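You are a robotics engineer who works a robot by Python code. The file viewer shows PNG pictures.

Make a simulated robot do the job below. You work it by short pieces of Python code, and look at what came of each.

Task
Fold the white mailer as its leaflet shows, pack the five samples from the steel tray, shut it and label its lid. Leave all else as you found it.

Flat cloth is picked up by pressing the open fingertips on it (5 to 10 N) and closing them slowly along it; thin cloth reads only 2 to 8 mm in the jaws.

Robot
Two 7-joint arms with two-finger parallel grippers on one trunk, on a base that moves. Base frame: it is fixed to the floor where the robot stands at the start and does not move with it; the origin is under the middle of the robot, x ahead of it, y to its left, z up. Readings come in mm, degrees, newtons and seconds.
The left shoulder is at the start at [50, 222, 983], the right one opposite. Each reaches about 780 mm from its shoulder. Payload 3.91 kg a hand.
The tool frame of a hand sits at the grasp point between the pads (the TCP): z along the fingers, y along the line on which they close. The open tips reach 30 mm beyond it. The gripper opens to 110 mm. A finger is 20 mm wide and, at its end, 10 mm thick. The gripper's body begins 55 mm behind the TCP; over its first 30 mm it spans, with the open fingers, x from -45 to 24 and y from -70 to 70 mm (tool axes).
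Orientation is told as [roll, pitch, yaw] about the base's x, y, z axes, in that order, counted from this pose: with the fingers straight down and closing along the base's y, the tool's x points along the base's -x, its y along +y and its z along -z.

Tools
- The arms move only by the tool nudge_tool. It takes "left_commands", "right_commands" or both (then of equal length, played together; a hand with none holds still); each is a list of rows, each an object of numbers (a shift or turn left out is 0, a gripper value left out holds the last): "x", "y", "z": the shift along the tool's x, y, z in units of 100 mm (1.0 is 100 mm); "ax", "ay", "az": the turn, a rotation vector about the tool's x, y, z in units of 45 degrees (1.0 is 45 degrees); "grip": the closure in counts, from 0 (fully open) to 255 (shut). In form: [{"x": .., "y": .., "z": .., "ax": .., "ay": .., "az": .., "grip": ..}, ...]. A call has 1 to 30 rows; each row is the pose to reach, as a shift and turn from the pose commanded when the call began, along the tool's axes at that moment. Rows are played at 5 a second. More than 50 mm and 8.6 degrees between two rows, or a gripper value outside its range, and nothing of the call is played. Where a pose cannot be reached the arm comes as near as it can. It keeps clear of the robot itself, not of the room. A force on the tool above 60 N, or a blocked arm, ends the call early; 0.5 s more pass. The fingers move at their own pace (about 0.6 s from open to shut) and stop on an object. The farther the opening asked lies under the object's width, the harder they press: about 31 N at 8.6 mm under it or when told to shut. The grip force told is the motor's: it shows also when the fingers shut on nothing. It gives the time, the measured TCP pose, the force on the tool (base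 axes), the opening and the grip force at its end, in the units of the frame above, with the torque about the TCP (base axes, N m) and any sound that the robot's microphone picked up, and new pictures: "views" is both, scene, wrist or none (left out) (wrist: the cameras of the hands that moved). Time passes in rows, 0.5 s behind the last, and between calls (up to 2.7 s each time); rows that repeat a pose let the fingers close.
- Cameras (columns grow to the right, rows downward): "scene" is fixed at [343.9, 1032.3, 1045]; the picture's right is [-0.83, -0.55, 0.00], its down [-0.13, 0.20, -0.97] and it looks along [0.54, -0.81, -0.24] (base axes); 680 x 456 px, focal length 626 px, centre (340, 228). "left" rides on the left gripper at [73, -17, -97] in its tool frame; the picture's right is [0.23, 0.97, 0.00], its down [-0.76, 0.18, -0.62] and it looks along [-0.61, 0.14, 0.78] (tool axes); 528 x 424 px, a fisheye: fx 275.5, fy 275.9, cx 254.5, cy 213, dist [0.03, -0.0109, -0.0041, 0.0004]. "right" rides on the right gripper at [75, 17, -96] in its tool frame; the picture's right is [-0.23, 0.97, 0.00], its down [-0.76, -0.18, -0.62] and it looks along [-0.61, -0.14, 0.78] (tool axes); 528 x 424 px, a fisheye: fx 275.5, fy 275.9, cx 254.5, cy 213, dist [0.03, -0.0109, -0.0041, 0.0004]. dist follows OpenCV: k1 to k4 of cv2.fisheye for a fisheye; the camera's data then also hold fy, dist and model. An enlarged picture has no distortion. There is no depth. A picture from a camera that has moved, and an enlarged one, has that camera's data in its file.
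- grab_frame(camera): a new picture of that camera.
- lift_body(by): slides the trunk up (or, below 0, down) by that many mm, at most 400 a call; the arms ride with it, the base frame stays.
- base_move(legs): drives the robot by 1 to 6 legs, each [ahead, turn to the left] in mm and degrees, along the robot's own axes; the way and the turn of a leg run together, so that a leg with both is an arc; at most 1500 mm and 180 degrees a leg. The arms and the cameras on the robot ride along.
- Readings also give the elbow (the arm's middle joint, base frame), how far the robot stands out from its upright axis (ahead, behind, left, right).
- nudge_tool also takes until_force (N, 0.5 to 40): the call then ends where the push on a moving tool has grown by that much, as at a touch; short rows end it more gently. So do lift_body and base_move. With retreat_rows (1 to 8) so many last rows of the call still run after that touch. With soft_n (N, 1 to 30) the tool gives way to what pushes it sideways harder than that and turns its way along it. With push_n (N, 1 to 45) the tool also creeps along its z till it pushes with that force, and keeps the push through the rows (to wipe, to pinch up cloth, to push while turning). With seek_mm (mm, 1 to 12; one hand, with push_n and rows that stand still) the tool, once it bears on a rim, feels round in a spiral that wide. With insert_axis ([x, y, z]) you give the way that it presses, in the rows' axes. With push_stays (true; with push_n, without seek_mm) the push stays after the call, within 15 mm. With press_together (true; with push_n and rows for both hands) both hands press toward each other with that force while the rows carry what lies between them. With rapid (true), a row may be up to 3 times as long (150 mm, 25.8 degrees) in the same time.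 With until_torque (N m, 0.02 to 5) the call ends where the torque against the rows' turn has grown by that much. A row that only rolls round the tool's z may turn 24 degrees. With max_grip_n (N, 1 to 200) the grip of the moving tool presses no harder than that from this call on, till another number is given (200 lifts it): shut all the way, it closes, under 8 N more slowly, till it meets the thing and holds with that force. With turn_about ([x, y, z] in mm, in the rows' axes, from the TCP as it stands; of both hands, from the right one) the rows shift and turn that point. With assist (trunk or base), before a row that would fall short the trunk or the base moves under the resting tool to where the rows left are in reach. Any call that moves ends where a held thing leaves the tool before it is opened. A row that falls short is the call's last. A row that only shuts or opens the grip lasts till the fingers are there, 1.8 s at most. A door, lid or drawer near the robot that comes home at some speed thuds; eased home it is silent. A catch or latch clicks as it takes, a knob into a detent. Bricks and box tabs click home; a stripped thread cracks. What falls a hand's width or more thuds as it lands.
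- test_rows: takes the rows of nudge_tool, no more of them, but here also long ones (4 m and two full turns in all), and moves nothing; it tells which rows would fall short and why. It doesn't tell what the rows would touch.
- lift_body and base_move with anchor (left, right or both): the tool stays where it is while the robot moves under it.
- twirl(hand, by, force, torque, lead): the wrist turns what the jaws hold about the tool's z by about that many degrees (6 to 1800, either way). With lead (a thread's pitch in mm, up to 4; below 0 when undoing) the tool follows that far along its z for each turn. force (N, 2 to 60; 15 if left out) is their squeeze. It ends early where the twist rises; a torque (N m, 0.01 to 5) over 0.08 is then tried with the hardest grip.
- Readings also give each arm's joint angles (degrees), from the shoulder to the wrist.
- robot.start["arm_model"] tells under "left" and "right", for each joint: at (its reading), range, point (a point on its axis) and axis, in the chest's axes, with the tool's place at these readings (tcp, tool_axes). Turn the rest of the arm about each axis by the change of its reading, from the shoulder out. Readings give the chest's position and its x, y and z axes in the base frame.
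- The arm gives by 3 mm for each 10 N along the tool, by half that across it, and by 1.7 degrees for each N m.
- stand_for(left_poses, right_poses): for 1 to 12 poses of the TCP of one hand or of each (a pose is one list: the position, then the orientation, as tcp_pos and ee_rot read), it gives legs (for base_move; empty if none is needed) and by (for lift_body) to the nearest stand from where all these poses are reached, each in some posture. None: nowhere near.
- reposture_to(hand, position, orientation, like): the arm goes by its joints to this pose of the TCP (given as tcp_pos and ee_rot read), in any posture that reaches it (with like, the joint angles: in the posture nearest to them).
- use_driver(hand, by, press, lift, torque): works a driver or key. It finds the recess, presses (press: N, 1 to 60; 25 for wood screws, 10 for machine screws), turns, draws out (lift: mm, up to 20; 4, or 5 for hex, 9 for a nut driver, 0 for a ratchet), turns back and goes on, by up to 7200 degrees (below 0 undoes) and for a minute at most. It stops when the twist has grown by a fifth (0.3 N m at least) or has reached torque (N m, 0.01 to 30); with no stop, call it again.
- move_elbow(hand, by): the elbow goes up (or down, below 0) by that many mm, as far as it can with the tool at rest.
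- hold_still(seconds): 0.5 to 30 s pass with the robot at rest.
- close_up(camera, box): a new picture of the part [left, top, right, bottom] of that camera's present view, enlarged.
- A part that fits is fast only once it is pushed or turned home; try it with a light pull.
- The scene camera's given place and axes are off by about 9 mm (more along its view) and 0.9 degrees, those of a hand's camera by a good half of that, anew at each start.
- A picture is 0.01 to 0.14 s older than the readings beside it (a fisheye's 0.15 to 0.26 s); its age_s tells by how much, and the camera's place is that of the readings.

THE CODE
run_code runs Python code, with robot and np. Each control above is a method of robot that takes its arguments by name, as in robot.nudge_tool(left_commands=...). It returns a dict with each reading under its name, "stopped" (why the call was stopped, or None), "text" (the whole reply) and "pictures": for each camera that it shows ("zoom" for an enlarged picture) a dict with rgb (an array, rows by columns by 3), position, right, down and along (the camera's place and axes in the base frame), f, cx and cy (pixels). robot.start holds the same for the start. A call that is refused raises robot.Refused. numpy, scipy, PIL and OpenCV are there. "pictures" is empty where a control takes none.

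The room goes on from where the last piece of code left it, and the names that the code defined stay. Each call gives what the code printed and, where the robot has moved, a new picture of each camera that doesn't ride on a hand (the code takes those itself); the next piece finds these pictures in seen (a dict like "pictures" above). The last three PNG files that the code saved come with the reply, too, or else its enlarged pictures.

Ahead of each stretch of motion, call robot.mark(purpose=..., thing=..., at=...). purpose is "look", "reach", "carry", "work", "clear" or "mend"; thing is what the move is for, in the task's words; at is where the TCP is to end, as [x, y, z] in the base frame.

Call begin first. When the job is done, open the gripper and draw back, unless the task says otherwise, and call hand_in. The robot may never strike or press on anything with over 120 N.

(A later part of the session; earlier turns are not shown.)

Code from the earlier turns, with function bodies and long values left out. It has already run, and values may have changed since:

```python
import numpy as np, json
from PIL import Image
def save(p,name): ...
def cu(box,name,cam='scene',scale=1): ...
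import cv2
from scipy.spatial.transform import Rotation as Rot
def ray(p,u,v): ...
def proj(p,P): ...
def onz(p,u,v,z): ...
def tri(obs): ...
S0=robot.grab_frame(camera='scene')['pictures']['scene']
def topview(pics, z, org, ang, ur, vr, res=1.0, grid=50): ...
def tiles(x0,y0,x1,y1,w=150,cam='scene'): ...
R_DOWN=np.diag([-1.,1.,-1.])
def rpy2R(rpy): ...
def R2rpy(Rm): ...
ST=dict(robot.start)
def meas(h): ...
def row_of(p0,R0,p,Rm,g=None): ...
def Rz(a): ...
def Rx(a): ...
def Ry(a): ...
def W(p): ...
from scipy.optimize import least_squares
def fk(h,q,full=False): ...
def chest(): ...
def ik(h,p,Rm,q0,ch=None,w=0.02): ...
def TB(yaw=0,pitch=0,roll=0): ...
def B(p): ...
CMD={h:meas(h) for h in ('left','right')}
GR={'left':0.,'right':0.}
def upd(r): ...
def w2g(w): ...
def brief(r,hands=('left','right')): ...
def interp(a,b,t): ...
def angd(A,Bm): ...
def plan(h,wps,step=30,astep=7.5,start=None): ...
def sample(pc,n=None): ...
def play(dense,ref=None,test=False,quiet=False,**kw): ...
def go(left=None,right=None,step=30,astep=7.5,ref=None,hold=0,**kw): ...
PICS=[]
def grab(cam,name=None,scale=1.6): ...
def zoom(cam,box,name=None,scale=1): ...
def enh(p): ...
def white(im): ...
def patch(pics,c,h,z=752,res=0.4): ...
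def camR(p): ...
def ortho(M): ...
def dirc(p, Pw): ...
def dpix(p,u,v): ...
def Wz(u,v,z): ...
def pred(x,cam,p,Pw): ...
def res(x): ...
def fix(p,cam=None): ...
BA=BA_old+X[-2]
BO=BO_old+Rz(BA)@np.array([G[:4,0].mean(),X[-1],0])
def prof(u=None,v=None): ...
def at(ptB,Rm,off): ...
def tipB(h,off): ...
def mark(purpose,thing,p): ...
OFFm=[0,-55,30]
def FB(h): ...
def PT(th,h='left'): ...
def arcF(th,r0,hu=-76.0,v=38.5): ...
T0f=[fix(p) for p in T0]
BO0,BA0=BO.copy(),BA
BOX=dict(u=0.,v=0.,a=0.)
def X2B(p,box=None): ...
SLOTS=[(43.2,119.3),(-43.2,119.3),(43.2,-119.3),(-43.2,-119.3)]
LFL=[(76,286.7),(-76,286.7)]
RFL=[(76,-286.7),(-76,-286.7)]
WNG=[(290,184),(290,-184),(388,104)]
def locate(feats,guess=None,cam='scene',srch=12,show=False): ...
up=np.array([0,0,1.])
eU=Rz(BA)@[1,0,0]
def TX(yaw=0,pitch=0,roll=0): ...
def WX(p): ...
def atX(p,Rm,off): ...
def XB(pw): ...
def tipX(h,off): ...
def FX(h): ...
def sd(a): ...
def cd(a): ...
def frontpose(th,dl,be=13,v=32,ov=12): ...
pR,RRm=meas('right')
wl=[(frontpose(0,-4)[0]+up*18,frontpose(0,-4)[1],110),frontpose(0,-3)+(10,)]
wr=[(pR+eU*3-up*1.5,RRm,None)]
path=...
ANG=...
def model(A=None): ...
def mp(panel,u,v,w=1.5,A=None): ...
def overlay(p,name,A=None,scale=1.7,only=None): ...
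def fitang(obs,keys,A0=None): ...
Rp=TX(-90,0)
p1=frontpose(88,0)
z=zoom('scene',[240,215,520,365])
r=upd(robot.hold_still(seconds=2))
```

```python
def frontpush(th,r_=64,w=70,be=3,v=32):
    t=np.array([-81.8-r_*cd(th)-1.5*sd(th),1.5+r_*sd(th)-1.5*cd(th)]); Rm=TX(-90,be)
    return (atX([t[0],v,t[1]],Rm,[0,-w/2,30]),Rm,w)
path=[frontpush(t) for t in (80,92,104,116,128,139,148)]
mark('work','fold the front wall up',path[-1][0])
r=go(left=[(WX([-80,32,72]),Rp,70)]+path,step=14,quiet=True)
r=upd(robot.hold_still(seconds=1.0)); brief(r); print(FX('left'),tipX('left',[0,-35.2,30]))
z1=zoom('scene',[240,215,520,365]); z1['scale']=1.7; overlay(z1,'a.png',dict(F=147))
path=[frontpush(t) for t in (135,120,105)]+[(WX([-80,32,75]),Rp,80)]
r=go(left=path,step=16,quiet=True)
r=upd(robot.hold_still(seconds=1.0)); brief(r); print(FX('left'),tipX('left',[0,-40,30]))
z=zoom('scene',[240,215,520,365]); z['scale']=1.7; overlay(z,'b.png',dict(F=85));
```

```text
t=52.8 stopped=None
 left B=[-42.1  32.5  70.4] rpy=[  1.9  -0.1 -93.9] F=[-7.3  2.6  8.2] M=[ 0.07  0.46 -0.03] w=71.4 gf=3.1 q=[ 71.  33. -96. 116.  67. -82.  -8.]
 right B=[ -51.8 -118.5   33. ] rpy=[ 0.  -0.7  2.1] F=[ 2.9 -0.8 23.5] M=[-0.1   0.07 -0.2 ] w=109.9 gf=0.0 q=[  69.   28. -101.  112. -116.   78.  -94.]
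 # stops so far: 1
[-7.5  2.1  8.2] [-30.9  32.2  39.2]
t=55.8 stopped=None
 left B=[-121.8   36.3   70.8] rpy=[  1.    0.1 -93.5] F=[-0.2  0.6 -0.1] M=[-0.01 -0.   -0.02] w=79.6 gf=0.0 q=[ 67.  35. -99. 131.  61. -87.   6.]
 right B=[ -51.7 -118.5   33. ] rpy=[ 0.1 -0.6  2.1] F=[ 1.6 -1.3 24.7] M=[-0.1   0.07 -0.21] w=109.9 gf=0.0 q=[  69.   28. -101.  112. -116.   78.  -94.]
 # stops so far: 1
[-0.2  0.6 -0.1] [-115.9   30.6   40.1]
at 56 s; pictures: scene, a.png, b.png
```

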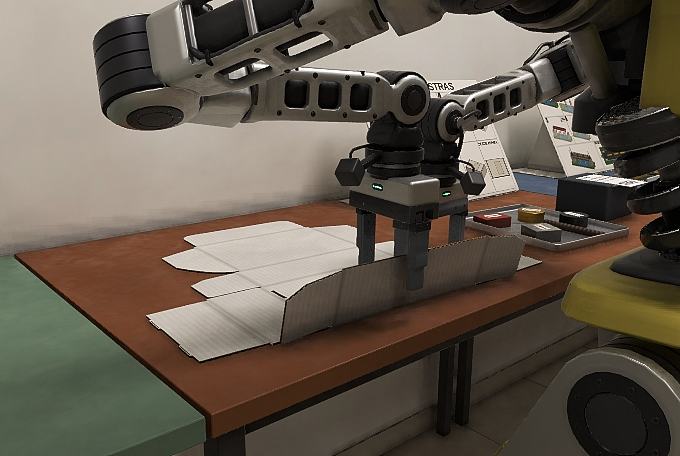

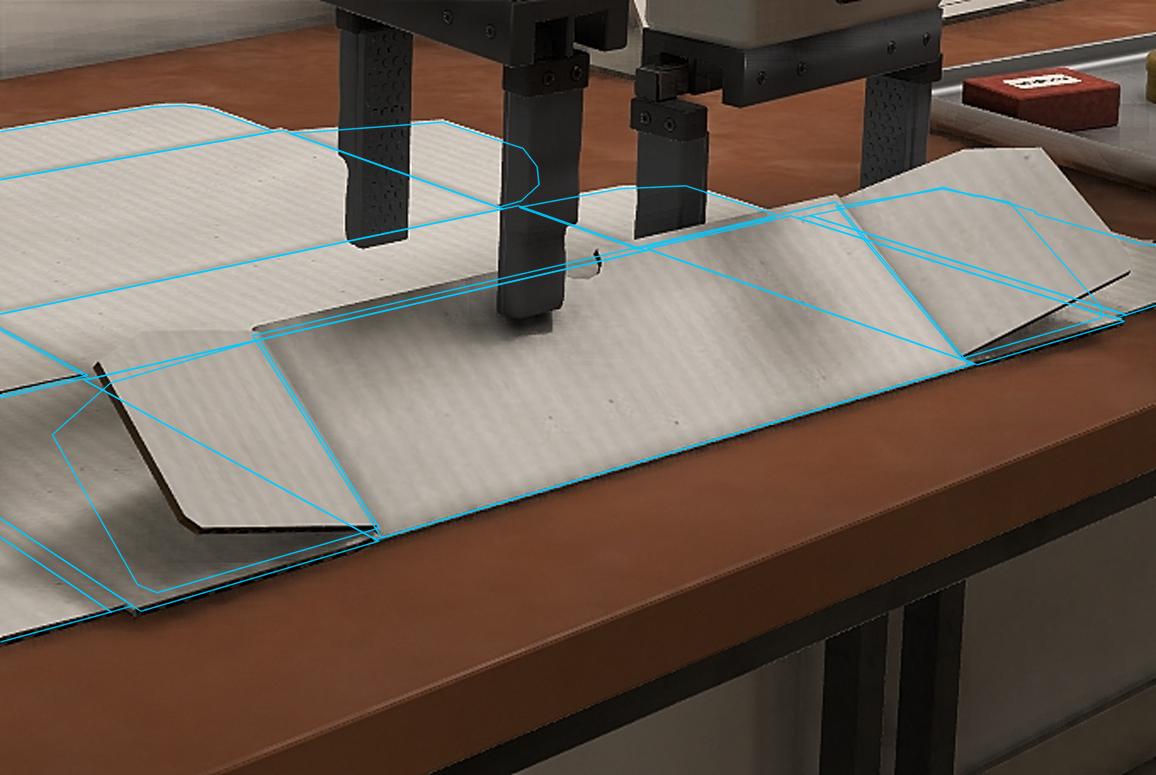

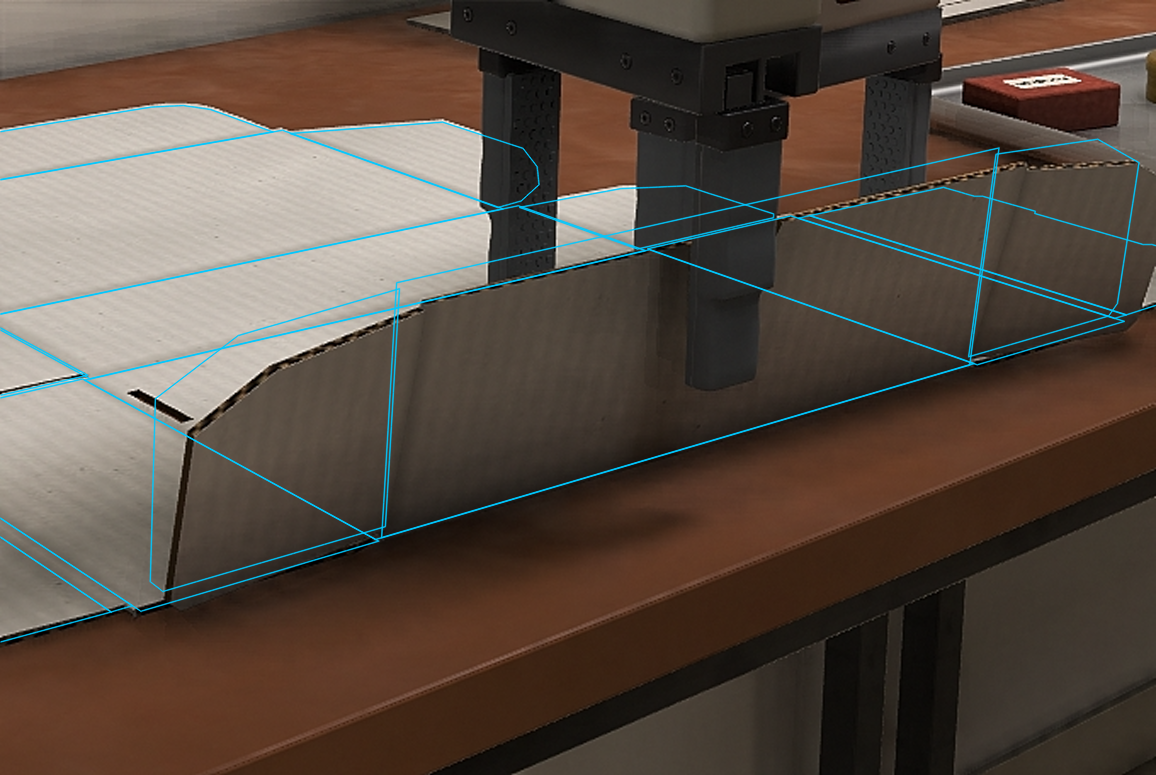

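```python
fitang([(z,(422,301),'F',-159.5,123.5),(z,(190,433),'eFL',-142,200),(z,(167,600),'eFL',-88,200),(z,(1020,164),'F',-159.5,-123.5)],['F','eFL'])
ANG['eFR']=ANG['eFL']
S0f=fix(S0)
for nm,px in (('foot front-left',(400,217)),('foot back-left',(337,201)),('foot front-right',(520,191)),('tray near',(557,252)),('tray left',(453,222)),('tray right',(628,235)),('printer near',(607,219)),('printer left',(556,210))):
    print(nm,B(onz(S0f,*px,749.8)))
# top-left corner of the leaflet board: assume the same V as its foot
o,d=ray(S0f,352,82); ob=B(o); db=Rz(BA).T@d; fl=B(onz(S0f,400,217,749.8)); print('board top',ob+db*(fl[1]-ob[1])/db[1])
tv=topview(T0f,749.8,BO0,BA0,(-220,440),(-850,-280),res=0.7); Image.fromarray(tv).save('a.png')
```

```text
{'F': 76.4, 'eFL': -5.7} res [-0.2 -1.3  0.5 -4.5  1.2  2.3  5.9 -3.3]
foot front-left [ 220.1 -336.9    0. ]
foot back-left [ 422.4 -340.4    0. ]
foot front-right [ 225.  -768.7    0. ]
tray near [-122.1 -355.8    0. ]
tray left [ 123.1 -386.7    0. ]
tray right [-146.7 -555.6    0. ]
printer near [ -60.2 -647.5    0. ]
printer left [  51.1 -642.8    0. ]
board top [ 370.7 -336.9  265.4]
at 56 s; pictures: a.png
```

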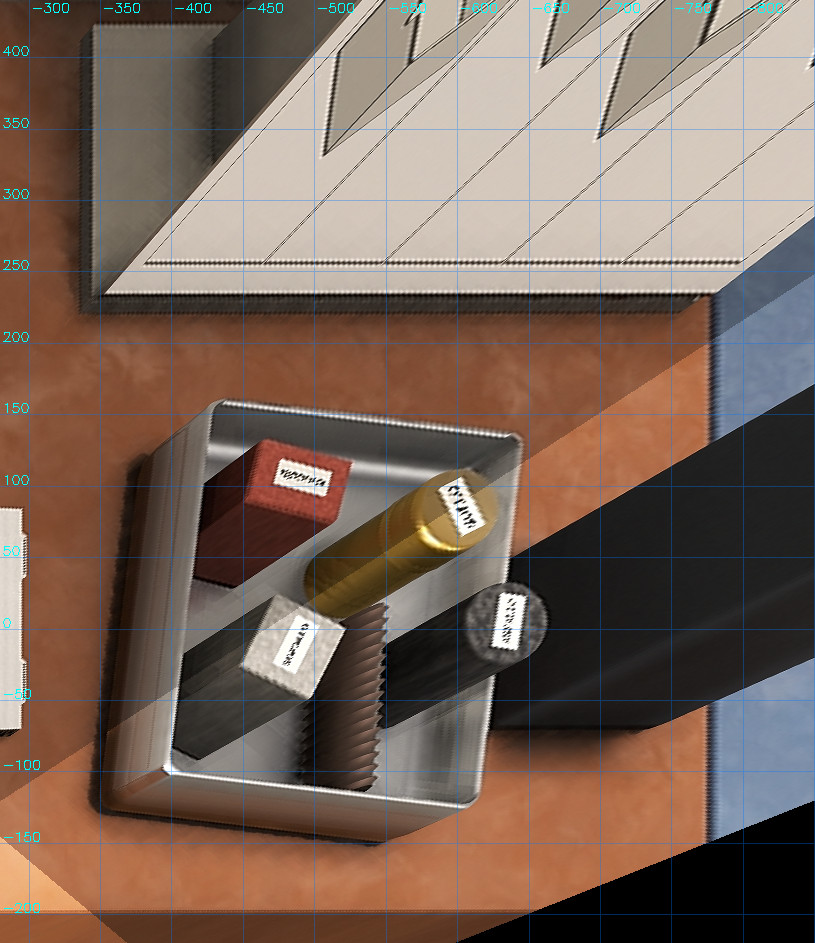

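```python
def hand_boxes(h,w):
    cy=-17 if h=='left' else 17; b={}
    for s,n in ((1,'f+'),(-1,'f-')):
        b[n]=[((0,s*(w/2+5),17.5),(10,5,12.5)),((0,s*(w/2+7.5),-25),(11,7.5,30))]
    b['body']=[((0,0,-79),(24,max(62,w/2+15),24)),((-34,0,-78),(11,30,18))]
    b['cam']=[((80,cy,-103),(22,24,22)),((45,cy/2,-120),(30,15,10))]
    return b
def dbox(P,c,hs): 
    d=np.abs(P-c)-hs; return np.linalg.norm(np.maximum(d,0),axis=1)+np.minimum(d.max(1),0)
def dseg(P,a,b_):
    t=np.clip((P-a)@(b_-a)/((b_-a)@(b_-a)),0,1); return np.linalg.norm(P-a-t[:,None]*(b_-a),axis=1)
def polypts(poly,st=7):
    c=poly.mean(0); out=[]
    for i in range(len(poly)):
        a,b_=poly[i],poly[(i+1)%len(poly)]; n=int(max(np.linalg.norm(a-c),np.linalg.norm(b_-c))/st)+2
        for s in np.linspace(0,1,n):
            pa,pb=c+(a-c)*s,c+(b_-c)*s; out.append(np.linspace(pa,pb,int(np.linalg.norm(pb-pa)/st)+2))
    return np.vstack(out)
ENV={'leaflet':polypts(np.array([[220,-337,0],[220,-770,0],[371,-770,266],[371,-337,266.]]),15),
     'tray':polypts(np.array([[-124,-345,28],[125,-378,28],[100,-590,28],[-150,-557,28.]]),15),
     'printer':polypts(np.array([[-100,-640,80],[55,-640,80],[55,-750,80],[-100,-750,80.]]),12)}
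def clear(h,p,Rm,w,A=None,q=None,skip=(),lim=15):
    """smallest gaps (mm) between parts of the hand/forearm and panels, things and table"""
    Rb=Rz(BA); sets={k:(polypts(v)@Rz(BOX['a']).T+[BOX['u'],BOX['v'],0])@Rb.T+BO for k,v in model(A)[0].items()}
    sets.update({k:v@Rb.T+BO for k,v in ENV.items()}); out={}
    caps={'wrist':(p-Rm[:,2]*140,p-Rm[:,2]*195,44)}
    if q is not None:
        c,Rc=chest(); pts=fk(h,q,True)[2]; el=c+Rc@pts[3]; caps['fore']=(p-Rm[:,2]*190,el,42); caps['elbow']=(el,c+Rc@pts[1],62)
    for k,P in sets.items():
        L_=(P-p)@Rm
        for n,bs in hand_boxes(h,w).items():
            if (n,k) in skip or k in skip: continue
            d=min(dbox(L_,np.array(c),np.array(hs)).min() for c,hs in bs)-1.5
            if d<lim: out[n+':'+k]=round(float(d))
        for n,(a,b_,r_) in caps.items():
            d=dseg(P,a,b_).min()-r_
            if d<lim+10: out[n+':'+k]=round(float(d))
    for n,bs in hand_boxes(h,w).items():
        d=min((p+Rm@np.array(c))[2]-np.abs(Rm[2])@np.array(hs) for c,hs in bs)-BO[2]
        if d<lim: out[n+':table']=round(float(d))
    for n,(a,b_,r_) in caps.items():
        d=min(a[2],b_[2])-r_-BO[2]
        if d<lim+10: out[n+':table']=round(float(d))
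    return out
def check(h,wps,As=None,skip=(),lim=12):
    q=np.array(ST[h+'_joint angles'],float)
    for i,w in enumerate(wps):
        q,e=ik(h,w[0],w[1],q); A=As[i] if isinstance(As,list) else As
        print(i,XB(w[0]).round(),q.round(),'err %.0f'%e,clear(h,w[0],w[1],w[2] if w[2] is not None else 110,A,q,skip,lim))
def RXw(): return Rz(BA+BOX['a'])
def lidpose(th,ga,e,al,d,w,tho=None,u=280,dz=0):
    T=model(dict(Bk=th,Lid=ga,pitch=0,roll=0,lift=0))[1]['Lid']; tho=th+ga if tho is None else tho
    Rl=Ry(-tho)@Rz(-al)@Rx(90-e)@R_DOWN; tip=(T@[u,-184,0,1])[:3]+Rl[:,2]*d+[0,0,dz]; Rm=RXw()@Rl
    return (atX(tip,Rm,[0,-w/2,30]),Rm,w)
P1=[(7,0,22,30,-22,80,0),(7,0,22,30,35,80,0),(13,5,20,28,37,80,6),(22,9,17,24,42,74,18),(33,7,14,18,48,64,32),(45,6,11,11,56,52,47),(58,6,8,4,66,40,62),(72,6,6,0,76,26,78)]
w1=[lidpose(*a) for a in P1]
w1[0]=(w1[1][0]-Rz(0)@(w1[1][1][:,2]*[1,1,0])*60,w1[1][1],80)
tilt=dict(lift=38,pitch=-2.6,roll=-7.5)
pR,RRm=meas('right')
pre=[(pR+up*25,RRm,110),(WX([90,-200,170]),RXw()@Rz(-12)@Rx(28)@R_DOWN,95),(w1[0][0]+up*50,w1[0][1],80)]
print(mp('WR',280,-184,0,tilt),mp('Tk',394,100,0,tilt),mp('IL',76,287,0,tilt))
check('right',pre+w1,[{},{},tilt,tilt,tilt]+[dict(Bk=a[0],Lid=a[1]) for a in P1[2:]])
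P2=[(80,8),(95,10),(110,12),(125,14),(135,17),(142,20)]
w2=[lidpose(t,g,0,0,78,3) for t,g in P2]
check('right',w1[-1:]+w2,[dict(Bk=72,Lid=6)]+[dict(Bk=t,Lid=g) for t,g in P2],skip=('WR','Lid'))
go(right=pre+w1+w2,test=True)
```

```text
[ 280.6 -182.6   45.6] [392.9  98.9   3.4] [ 74.1 284.3  -6.6]
0 [   4. -119.   58.] [  72.   29.  -99.  115. -113.   81.  -93.] err 0 {}
1 [  90. -200.  170.] [  74.   59.  -82.  116.  -90.   62. -110.] err 0 {}
2 [ 261. -215.  109.] [  40.   41.  -48.   74.  -63.   38. -160.] err 0 {}
3 [ 261. -215.   59.] [  37.   36.  -45.   65.  -60.   40. -171.] err 0 {'f-:table': 2}
4 [ 289. -167.   59.] [  43.   28.  -48.   56.  -63.   39. -170.] err 0 {'f-:table': 2}
5 [ 278. -166.   91.] [  36.   27.  -36.   64.  -71.   42. -172.] err 0 {'f-:WR': -4}
6 [ 257. -164.  124.] [  26.   20.  -15.   77.  -90.   51. -172.] err 16 {'f-:WR': -3}
7 [ 233. -160.  147.] [  24.   27.  -21.   90.  -90.   45. -172.] err 44 {'f-:WR': -2}
8 [ 203. -154.  167.] [  29.   42.  -39.  102.  -90.   28. -172.] err 68 {'f-:WR': -1}
9 [ 166. -146.  184.] [  72.   50. -104.   87. -159.  -45. -103.] err 0 {'f-:Lid': 10, 'f-:WR': 0}
10 [ 125. -137.  194.] [  72.   54. -102.   97. -164.  -40. -117.] err 0 {'f-:Lid': 7, 'f-:WR': 0, 'body:WR': 7}
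0 [ 125. -137.  194.] [  74.   54. -106.   97. -161.  -41. -120.] err 0 {}
1 [ 100. -136.  198.] [  75.   54. -107.   98. -164.  -46. -128.] err 0 {}
2 [  44. -136.  195.] [  72.   61. -107.  110. -164.  -40. -150.] err 0 {}
3 [  -8. -136.  177.] [  68.   65. -109.  118. -164.  -36. -172.] err 8 {}
4 [ -53. -136.  144.] [  83.   62. -127.  122. -164.  -32. -172.] err 73 {}
5 [ -79. -136.  113.] [  92.   56. -136.  124. -164.  -25. -172.] err 120 {'body:eFR': -4}
6 [ -94. -136.   87.] [  98.   48. -141.  127. -164.  -14. -172.] err 153 {'f+:F': -2, 'f-:F': 11, 'f+:eFR': -4, 'body:eFR': -10}
test n=40: right hand would fall short: row 9, 10, 11, 12, 13, 14, 15, 16, 17, 18, 19, 20 (row 9: joint 7 at its end (1 is at the shoulder); short by 22.0 mm and 6.0 degrees; another posture of the arm reaches the last pose; with assist the robot looks for a place from which the rows are in reach)
at 56 s; pictures: scene
```

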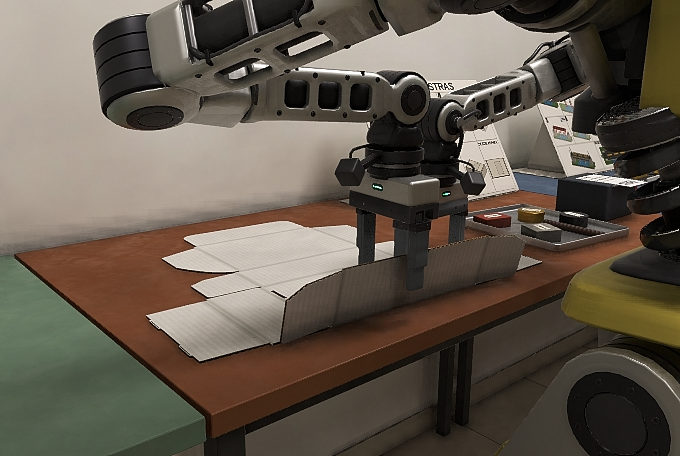

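```python
def lidpose(th,ga,e,al,d,w,tho=None,u=280,dz=0):
    T=model(dict(Bk=th,Lid=ga,pitch=0,roll=0,lift=0))[1]['Lid']; tho=th+ga if tho is None else tho
    Rl=Ry(-tho)@Rz(-al)@Rx(90-e)@Rz(180)@R_DOWN; tip=(T@[u,-184,0,1])[:3]+Rl[:,2]*d+[0,0,dz]; Rm=RXw()@Rl
    return (atX(tip,Rm,[0,w/2,30]),Rm,w)
P1=[(8,0,22,32,35,80,0,268),(8,0,22,32,35,80,0,268),(13,5,20,30,37,80,6,268),(22,9,17,25,42,74,18,266),(33,7,14,18,48,64,32,260),(45,6,11,11,56,52,47,253),(58,6,8,4,66,40,62,246),(72,6,6,0,76,26,78,240)]
w1=[lidpose(*a) for a in P1]
w1[0]=(w1[1][0]+RXw()@np.array([-38,-42,0]),w1[1][1],80)
Rmid=RXw()@Rz(-14)@Rx(25)@Rz(-95)@R_DOWN
pre=[(pR+up*30,Rz(-8)@RRm,110),(WX([70,-215,175]),Rmid,95),(w1[0][0]+RXw()@np.array([-25,0,70]),w1[0][1],80)]
check('right',pre+w1,[{},{},tilt,tilt,tilt]+[dict(Bk=a[0],Lid=a[1]) for a in P1[2:]],lim=25)
P2=[(80,8),(95,10),(110,12),(125,13),(135,14),(142,15)]
w2=[lidpose(t,g,0,0,78,3,u=240) for t,g in P2]
check('right',w1[-1:]+w2,[dict(Bk=72,Lid=6)]+[dict(Bk=t,Lid=g) for t,g in P2],skip=('WR','Lid'))
go(right=pre+w1+w2,test=True)
```

```text
0 [   4. -119.   63.] [  71.   29.  -98.  115. -113.   82.  -85.] err 0 {}
1 [  70. -215.  175.] [ 75.  62. -81. 122. -92.  66. -10.] err 0 {}
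2 [ 214. -209.  131.] [ 48.  55. -68.  92. -54.  21.  24.] err 0 {}
3 [ 239. -209.   61.] [ 40.  44. -59.  74. -48.  28.   7.] err 0 {'f+:table': 4, 'body:table': 24}
4 [ 277. -167.   61.] [ 46.  34. -62.  63. -50.  29.   9.] err 0 {'f+:WR': 17, 'body:WR': 25, 'cam:leaflet': 13, 'f+:table': 4, 'body:table': 24}
5 [ 268. -166.   87.] [ 42.  36. -57.  69. -49.  29.   1.] err 0 {'f+:WR': -3}
6 [ 245. -164.  117.] [ 35.  36. -46.  75. -46.  33. -16.] err 0 {'f+:WR': -3}
7 [ 217. -160.  134.] [ 30.  35. -39.  77. -44.  42. -34.] err 0 {'f+:Lid': 24, 'f+:WR': -2}
8 [ 186. -154.  146.] [ 27.  35. -35.  81. -45.  49. -50.] err 0 {'f+:Lid': 16, 'f+:WR': -1, 'body:WR': 23}
9 [ 151. -146.  154.] [ 24.  36. -33.  86. -48.  54. -62.] err 0 {'f+:Lid': 9, 'f+:WR': 0, 'body:WR': 16}
10 [ 116. -137.  155.] [ 19.  37. -31.  93. -51.  54. -75.] err 0 {'f+:Lid': 7, 'f-:Lid': 15, 'f+:WR': 0, 'f-:WR': 16, 'body:WR': 7}
0 [ 116. -137.  155.] [ 24.  42. -40.  93. -42.  49. -81.] err 0 {}
1 [  98. -136.  158.] [ 23.  41. -39.  93. -42.  56. -91.] err 0 {}
2 [  55. -136.  156.] [  14.   44.  -34.  102.  -46.   54. -106.] err 0 {}
3 [  13. -136.  143.] [   4.   44.  -29.  108.  -49.   53. -125.] err 0 {}
4 [ -22. -136.  119.] [  -5.   42.  -26.  111.  -52.   54. -144.] err 0 {}
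5 [ -42. -136.   98.] [ -10.   40.  -24.  110.  -54.   56. -159.] err 0 {'body:eFR': 7}
6 [ -53. -136.   81.] [ -13.   38.  -23.  108.  -55.   58. -170.] err 0 {'body:eFR': -2, 'body:SR': 11, 'body:rR': 12, 'body:IR': 11, 'wrist:tray': 12, 'fore:tray': 16}
test n=57: right hand would fall short: row 14, 15, 16, 17, 18, 19, 20, 21 (row 14: joint 5, 7 at its end (1 is at the shoulder); short by 3.0 mm and 56.0 degrees; another posture of the arm reaches the last pose; with assist the robot looks for a place from which the rows are in reach)
at 56 s; pictures: scene
```

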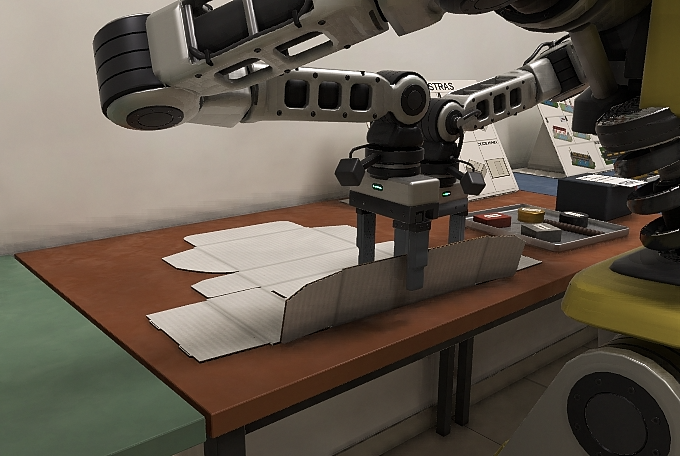

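```python
def trows(h,wps,ref=None):
    ref=ref or meas(h)
    return robot.test_rows(**{h+'_commands':[row_of(*ref,w[0],w[1]) for w in wps]})['text']
print(trows('right',pre+w1+w2))
for al0,almid,rmid in ((32,0,30),(24,0,30),(20,-10,35),(26,-15,40)):
    P1=[(8,0,22,al0,35,80,0,268),(8,0,22,al0,35,80,0,268),(13,5,20,al0-2,37,80,6,268),(22,9,17,al0*.7,42,74,18,266),(33,7,14,al0*.45,48,64,32,260),(45,6,11,al0*.2,56,52,47,253),(58,6,8,0,66,40,62,246),(72,6,6,0,76,26,78,240)]
    w1=[lidpose(*a) for a in P1]
    w1[0]=(w1[1][0]+RXw()@np.array([-30,-48,0]),RXw()@Rz(6)@RXw().T@w1[1][1],80)
    Rmid=RXw()@Rz(-almid)@Rx(rmid)@Rz(-95)@R_DOWN
    pre=[(pR+up*30,Rz(-8)@RRm,110),(WX([110,-200,175]),Rmid,95),(w1[0][0]+RXw()@np.array([-10,0,70]),w1[0][1],80)]
    print(al0,almid,rmid,trows('right',pre+w1+w2))
```

```text
right hand would fall short: row 3, 4, 5, 6, 7, 8 (row 3: joint 5, 7 at its end (1 is at the shoulder); short by 32.0 mm and 58.0 degrees; another posture of the arm reaches the last pose; with assist the robot looks for a place from which the rows are in reach)
32 0 30 right hand would fall short: row 3, 4, 5, 6, 7, 8 (row 3: joint 5, 7 at its end (1 is at the shoulder); short by 25.0 mm and 48.0 degrees; another posture of the arm reaches the last pose; with assist the robot looks for a place from which the rows are in reach)
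24 0 30 right hand would fall short: row 3, 4, 5, 6, 7, 8 (row 3: joint 5, 7 at its end (1 is at the shoulder); short by 25.0 mm and 49.0 degrees; another posture of the arm reaches the last pose; with assist the robot looks for a place from which the rows are in reach)
20 -10 35 right hand would fall short: row 3, 4, 5, 6, 7, 8 (row 3: joint 5, 7 at its end (1 is at the shoulder); short by 24.0 mm and 48.0 degrees; another posture of the arm reaches the last pose; with assist the robot looks for a place from which the rows are in reach)
26 -15 40 right hand would fall short: row 3, 4, 5, 6, 7, 8 (row 3: joint 5, 7 at its end (1 is at the shoulder); short by 23.0 mm and 45.0 degrees; another posture of the arm reaches the last pose; with assist the robot looks for a place from which the rows are in reach)
at 56 s; pictures: scene
```

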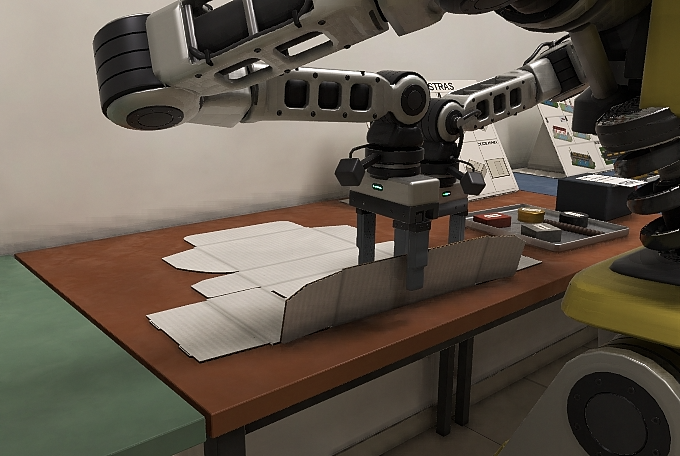

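```python
def rows_of(ref,seq):
    out=[]; prev=np.zeros(3)
    for w in seq:
        r=row_of(*ref,w[0],w[1],w[2] if len(w)>2 else None); a=np.array([r['ax'],r['ay'],r['az']]); n=np.linalg.norm(a)
        if n>1e-6:
            a=min((a/n*(n+8*k) for k in (-1,0,1)),key=lambda c:np.linalg.norm(c-prev))
        r.update(ax=float(a[0]),ay=float(a[1]),az=float(a[2])); prev=a; out.append(r)
    return out
def trows(h,wps,ref=None):
    ref=ref or meas(h)
    return robot.test_rows(**{h+'_commands':rows_of(ref,[w[:2] for w in wps])})['text']
def play(dense,ref=None,test=False,quiet=False,**kw):
    ref=dict(ref or {}); n=len(next(iter(dense.values()))); r=None
    for h in dense: ref.setdefault(h,meas(h))
    k=int(np.ceil(n/30)); sz=int(np.ceil(n/k))
    if test:
        args={h+'_commands':rows_of(ref[h],d[::-1][::k][::-1]) for h,d in dense.items()}
        print('test n=%d:'%n,robot.test_rows(**args)['text']); return
    for i in range(0,n,sz):
        args={h+'_commands':rows_of(ref[h],d[i:i+sz]) for h,d in dense.items()}
        r=upd(robot.nudge_tool(**args,**kw))
        for h,d in dense.items():
            e=d[i:i+sz][-1]; ref[h]=(e[0],e[1]); CMD[h]=ref[h]; GR[h]=e[2]
        if r['stopped']: break
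    if not quiet: brief(r,tuple(dense))
    return r
P1=[(8,0,22,30,35,80,0,268),(8,0,22,30,35,80,0,268),(13,5,20,28,37,80,6,268),(22,9,17,22,42,74,18,266),(33,7,14,15,48,64,32,260),(45,6,11,8,56,52,47,253),(58,6,8,3,66,40,62,246),(72,6,6,0,76,26,78,240)]
w1=[lidpose(*a) for a in P1]
w1[0]=(w1[1][0]+RXw()@np.array([-38,-42,0]),w1[1][1],80)
Rmid=RXw()@Rz(-10)@Rx(28)@Rz(-95)@R_DOWN
pre=[(pR+up*30,Rz(-8)@RRm,110),(WX([80,-210,175]),Rmid,95),(w1[0][0]+RXw()@np.array([-25,0,70]),w1[0][1],80)]
print(trows('right',pre+w1+w2))
import sys
q=np.array(ST['right_joint angles']); print(q, fk('right',q)[0], chest()[1].T@(meas('right')[0]-chest()[0]))
```

```text
every row is in reach
[  69.4   28.2 -101.2  111.9 -115.7   78.1  -93.9] [ 331.6  -65.8 -356.3] [ 330.9  -64.9 -356.8]
at 56 s; pictures: scene
```

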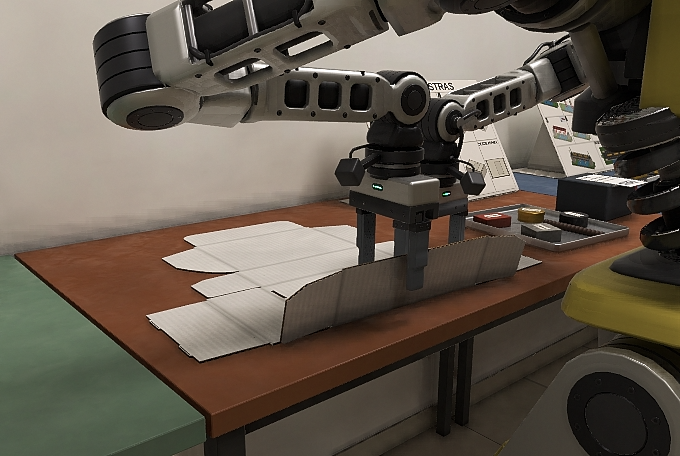

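```python
def wallgrip(A,s=55,v=32):
    T=model(A)[1]['F']; p=(T@[-81.8-s,v,1.5,1])[:3]
    Rl=T[:3,:3]@Ry(-90)@Rz(-90)@R_DOWN
    return WX(p),RXw()@Rl
g0=wallgrip({}); print(XB(g0[0]),R2rpy(RXw().T@g0[1]))
mark('reach','front wall',g0[0])
r=go(left=[(g0[0],g0[1],30),(g0[0],g0[1],0)],step=10,hold=2)
tilt=dict(lift=42,roll=-7.5); g1=wallgrip(tilt)
mark('reach','lid wing (left hand tips the mailer up)',w1[0][0])
pcR=plan('right',pre,30,7.5); dR=sample(pcR); n=len(dR)
pL=meas('left'); dL=[interp((pL[0],pL[1],255.),(g1[0],g1[1],255.),float(np.clip((i-7)/9,0,1))) for i in range(n)]
print(n)
r=play({'left':dL,'right':dR})
tilt['pitch']=-3
z=zoom('scene',[130,170,580,370]); z['scale']=2; overlay(z,'b.png',tilt,scale=2); grab('right','a.png');
```

```text
[-94.7  32.   55. ] [ 13.6   0.  -90. ]
t=57.1 stopped=None
 left B=[-141.    38.7   57.1] rpy=[ 14.   -0.4 -94.1] F=[1.  0.7 3.3] M=[-0.09 -0.04  0.05] w=2.5 gf=31.4 q=[  63.   34. -107.  139.   38.  -91.   16.]
 # left joints allow a turn about the tool's z of: [230.0, -220.0]
 # stops so far: 1
30
t=61.6 stopped=None
 left B=[-138.4   44.2   84.1] rpy=[ 12.9  -6.4 -93.4] F=[-0.1 -0.5 -0.8] M=[ 0.15 -0.05  0.03] w=2.5 gf=30.3 q=[  66.   41. -104.  144.   42.  -85.   14.]
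 right B=[  30.8 -217.7  158.7] rpy=[ -10.9   30.7 -120.7] F=[-0.1 -0.1 -0.1] M=[ 0.04  0.01 -0.05] w=93.5 gf=0.0 q=[ 66.  61. -74. 113. -85.  62. -17.]
 # left hand out of reach, approached as far as the arm can: row 17 (row 17: joint 4 at its end (1 is at the shoulder); short by 5.0 mm and 1.0 degrees)
 # left joints allow a turn about the tool's z of: [230.0, -210.0]
 # right joints allow a turn about the tool's z of: [190.0, -150.0]
 # stops so far: 1
at 62 s; pictures: scene, b.png, a.png
```

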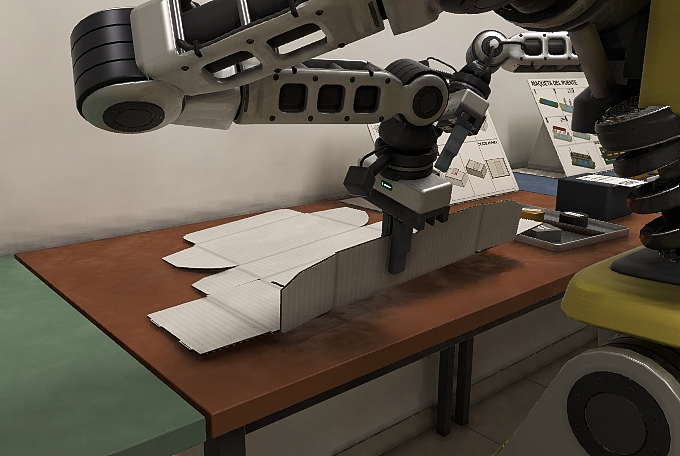

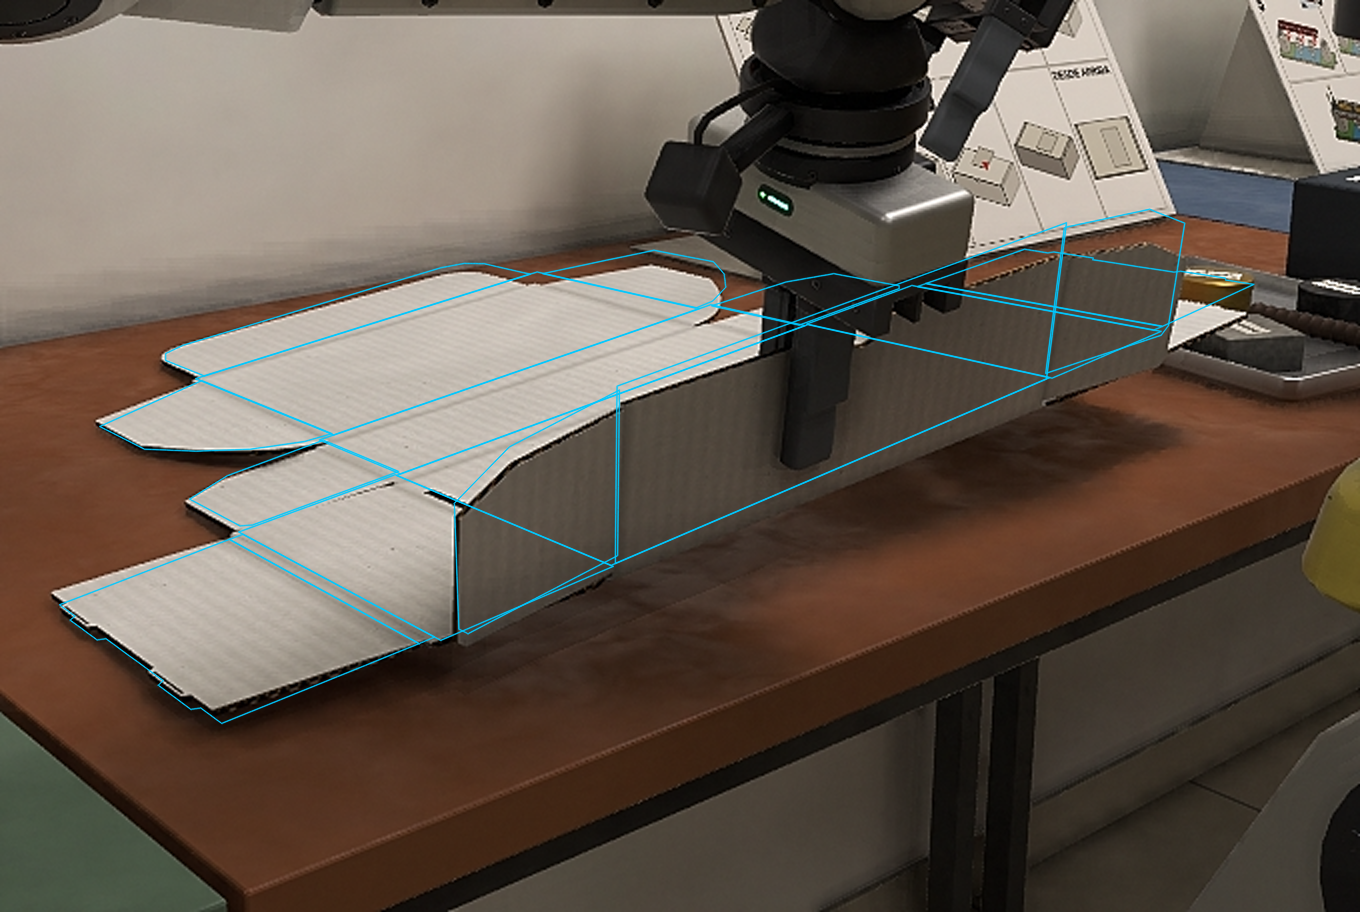

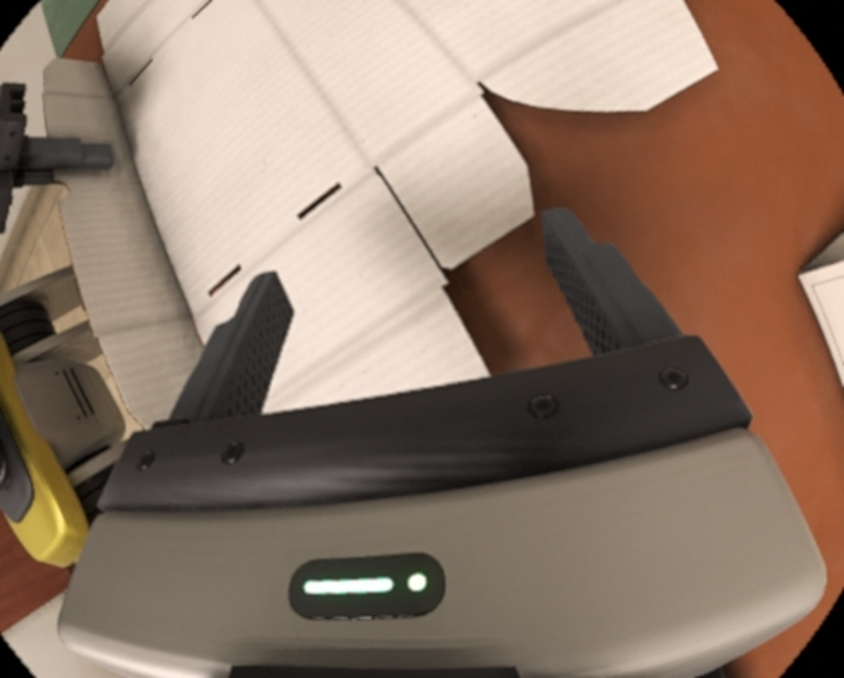

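```python
pr=fix(PICS[-1]); zf=fix(z)
for nm,a,b in (('wing front',(655,266),(717,69)),('wing rear',(711,279),(648,110))):
    P,e=tri([(zf,a[0]/2,a[1]/2),(pr,b[0]/1.6,b[1]/1.6)]); print(nm,XB(P),e)
GR['right']=w2g(93.5)
print(trows('left',[(g1[0]+eU*15,g1[1])]))
print(trows('left',[(g1[0]+eU*25,g1[1])]))
```

```text
wing front [ 288.5 -182.    38.2] [0.37896487397488177, 0.37896487397448764]
wing rear [ 232.2 -182.    40.1] [0.9032703450542057, 0.9032703450543641]
every row is in reach
every row is in reach
at 62 s; pictures: scene
```

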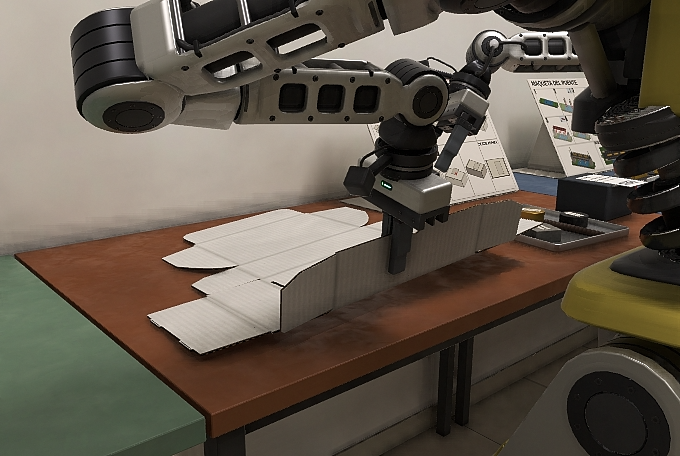

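```python
def play(dense,ref=None,test=False,quiet=False,**kw):
    ref=dict(ref or {}); n=len(next(iter(dense.values()))); r=None
    for h in dense: ref.setdefault(h,meas(h))
    k=int(np.ceil(n/30)); sz=int(np.ceil(n/k))
    args={h+'_commands':rows_of(ref[h],d[::-1][::k][::-1]) for h,d in dense.items()}
    t=robot.test_rows(**args)['text']
    if test: print('test n=%d:'%n,t); return
    if 'every row is in reach' not in t and not kw.pop('anyway',False): raise RuntimeError('not played: '+t)
    kw.pop('anyway',None)
    for i in range(0,n,sz):
        args={h+'_commands':rows_of(ref[h],d[i:i+sz]) for h,d in dense.items()}
        r=upd(robot.nudge_tool(**args,**kw))
        bad=r['stopped'] or 'out of reach' in r['text']
        for h,d in dense.items():
            e=d[i:i+sz][-1]; ref[h]=(e[0],e[1]); CMD[h]=meas(h) if bad else ref[h]; GR[h]=e[2]
        if bad: quiet=False; break
    if not quiet: brief(r,tuple(dense))
    return r
mark('reach','lid wing',w1[1][0])
r=go(right=[pre[2],w1[0]+(18,)])
print(tipX('right',[0,40,30]))
grab('right','a.png'); zoom('scene',[300,150,460,257],'b.png',1.5);
```

```text
t=65.5 stopped=None
 right B=[ 176.2 -222.3   59.3] rpy=[-68.2   0.  146.2] F=[ 0.2  0.9 -0.3] M=[ 0.04  0.   -0.01] w=79.7 gf=0.0 q=[ 40.  43. -59.  73. -47.  31.   5.]
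 # right joints allow a turn about the tool's z of: [230.0, -190.0]
 # stops so far: 1
[ 244.4 -196.6   11. ]
at 65 s; pictures: scene, a.png, b.png
```

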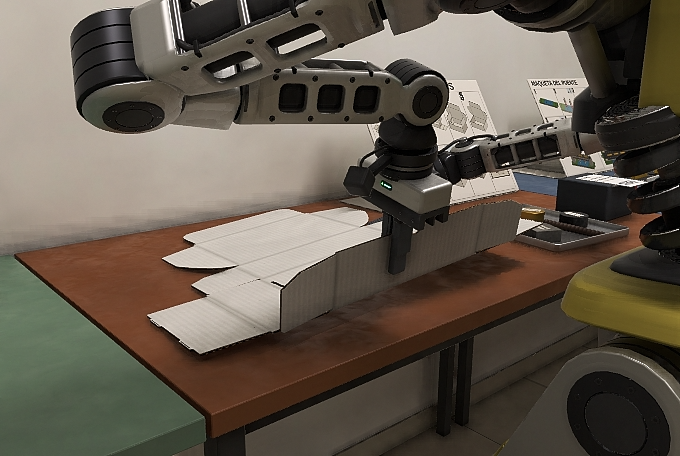

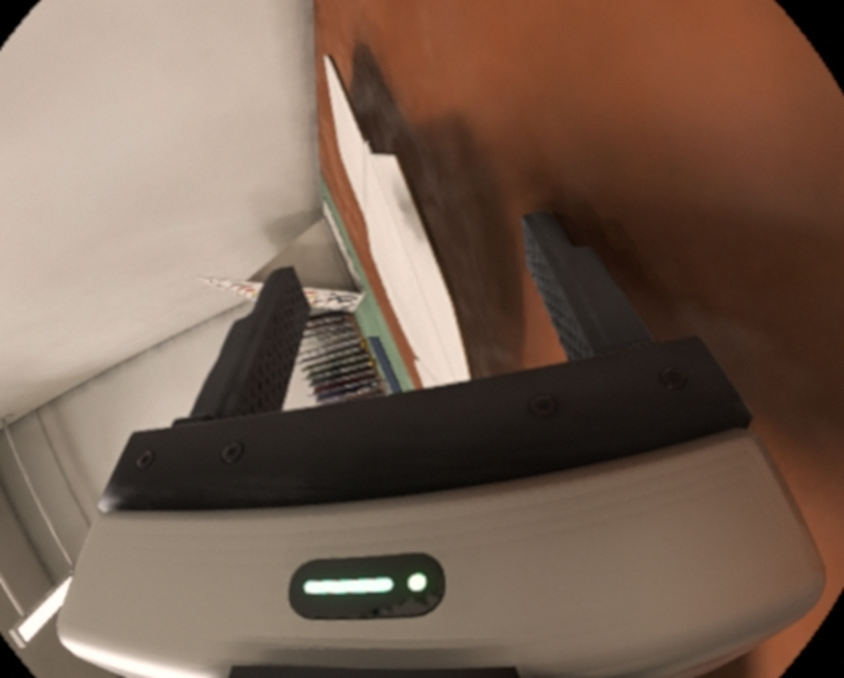

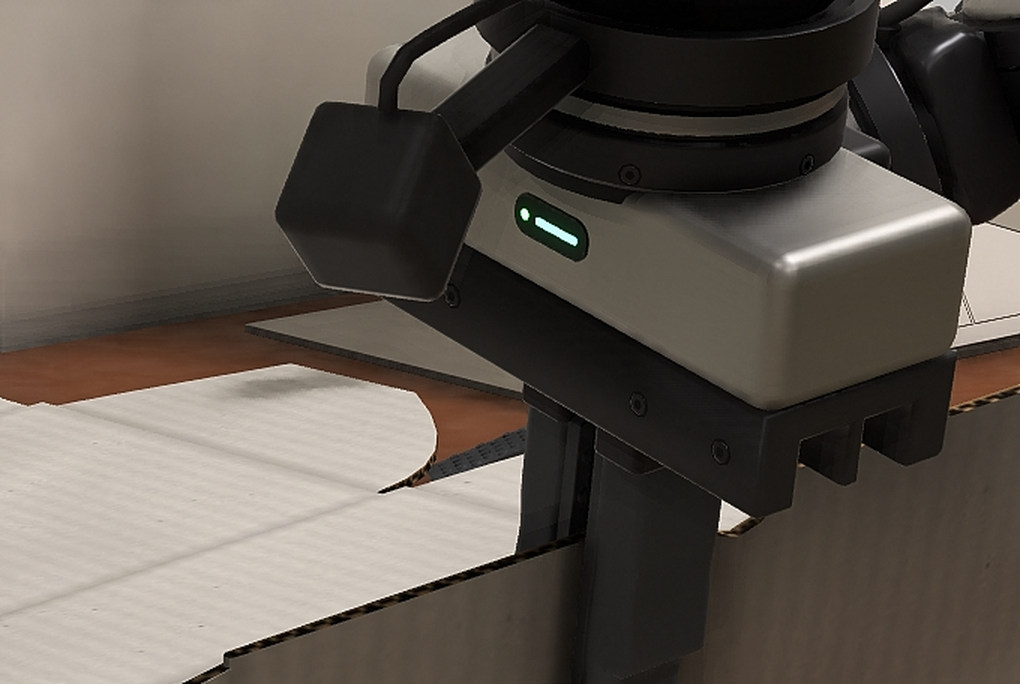

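```python
r=go(right=[w1[1]],step=15,quiet=True); print(tipX('right',[0,40,30]),FX('right'))
mark('carry','set the mailer down',g0[0])
r=go(left=[(g0[0],g0[1],0)],step=9); 
Rv=TX(-90,0)
mark('reach','mailer base',WX([0,-20,33]))
wl=[(g0[0],g0[1],50,5),(WX([-86,30,112]),TX(-90,4),60,20),(WX([-45,5,122]),Rv,70),(WX([0,-20,105]),Rv,70),(WX([0,-20,48]),Rv,70,22),(WX([0,-20,35]),Rv,70,7)]
r=go(left=wl,quiet=True)
mark('work','hold the mailer base down',WX([0,-20,33]))
r=upd(robot.nudge_tool(left_commands=[{}]*4,push_n=22,push_stays=True)); brief(r)
locate(SLOTS+LFL+RFL,show=True)
z=zoom('scene',[130,170,580,370]); z['scale']=2; overlay(z,'b.png',dict(Bk=6),scale=2); grab('right','a.png');
```

```text
[ 283.5 -155.7   14.2] [-0.2  0.  -0.3]
t=68.0 stopped=None
 left B=[-138.7   38.8   56.4] rpy=[ 13.6  -0.3 -93.6] F=[0.7 0.5 0.7] M=[-0.18 -0.04  0.14] w=2.5 gf=30.7 q=[  63.   34. -107.  138.   38.  -90.   16.]
 # left joints allow a turn about the tool's z of: [230.0, -220.0]
 # stops so far: 1
t=71.9 stopped=None
 left B=[-49.5 -19.3  34.1] rpy=[  0.    0.3 -93.9] F=[-2.7  5.4 22.3] M=[0.06 0.11 0.  ] w=70.3 gf=0.0 q=[ 66.  22. -97. 107.  64. -82.  -6.]
 right B=[ 217.  -183.2   62.4] rpy=[-68.3   0.1 146.2] F=[ 1.1 -1.  -1.3] M=[-0.05 -0.01  0.05] w=79.8 gf=0.2 q=[ 46.  33. -62.  62. -49.  32.   6.]
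 # left joints allow a turn about the tool's z of: [170.0, -210.0]
 # stops so far: 1
(43.2, 119.3) 0.72 0.4 2.2
(-43.2, 119.3) 0.18 12.0 21.4
(43.2, -119.3) 0.4 12.0 -19.4
(-43.2, -119.3) 0.11 -6.4 5.8
(76, 286.7) 0.98 3.6 0.8
(-76, 286.7) 0.98 2.8 -0.8
(76, -286.7) 0.43 -8.8 -12.0
(-76, -286.7) 0.98 5.6 -1.2
BOX {'u': -43.07, 'v': 0.04, 'a': -3.5} n 3 max res 0.7
at 72 s; pictures: scene, b.png, a.png
```

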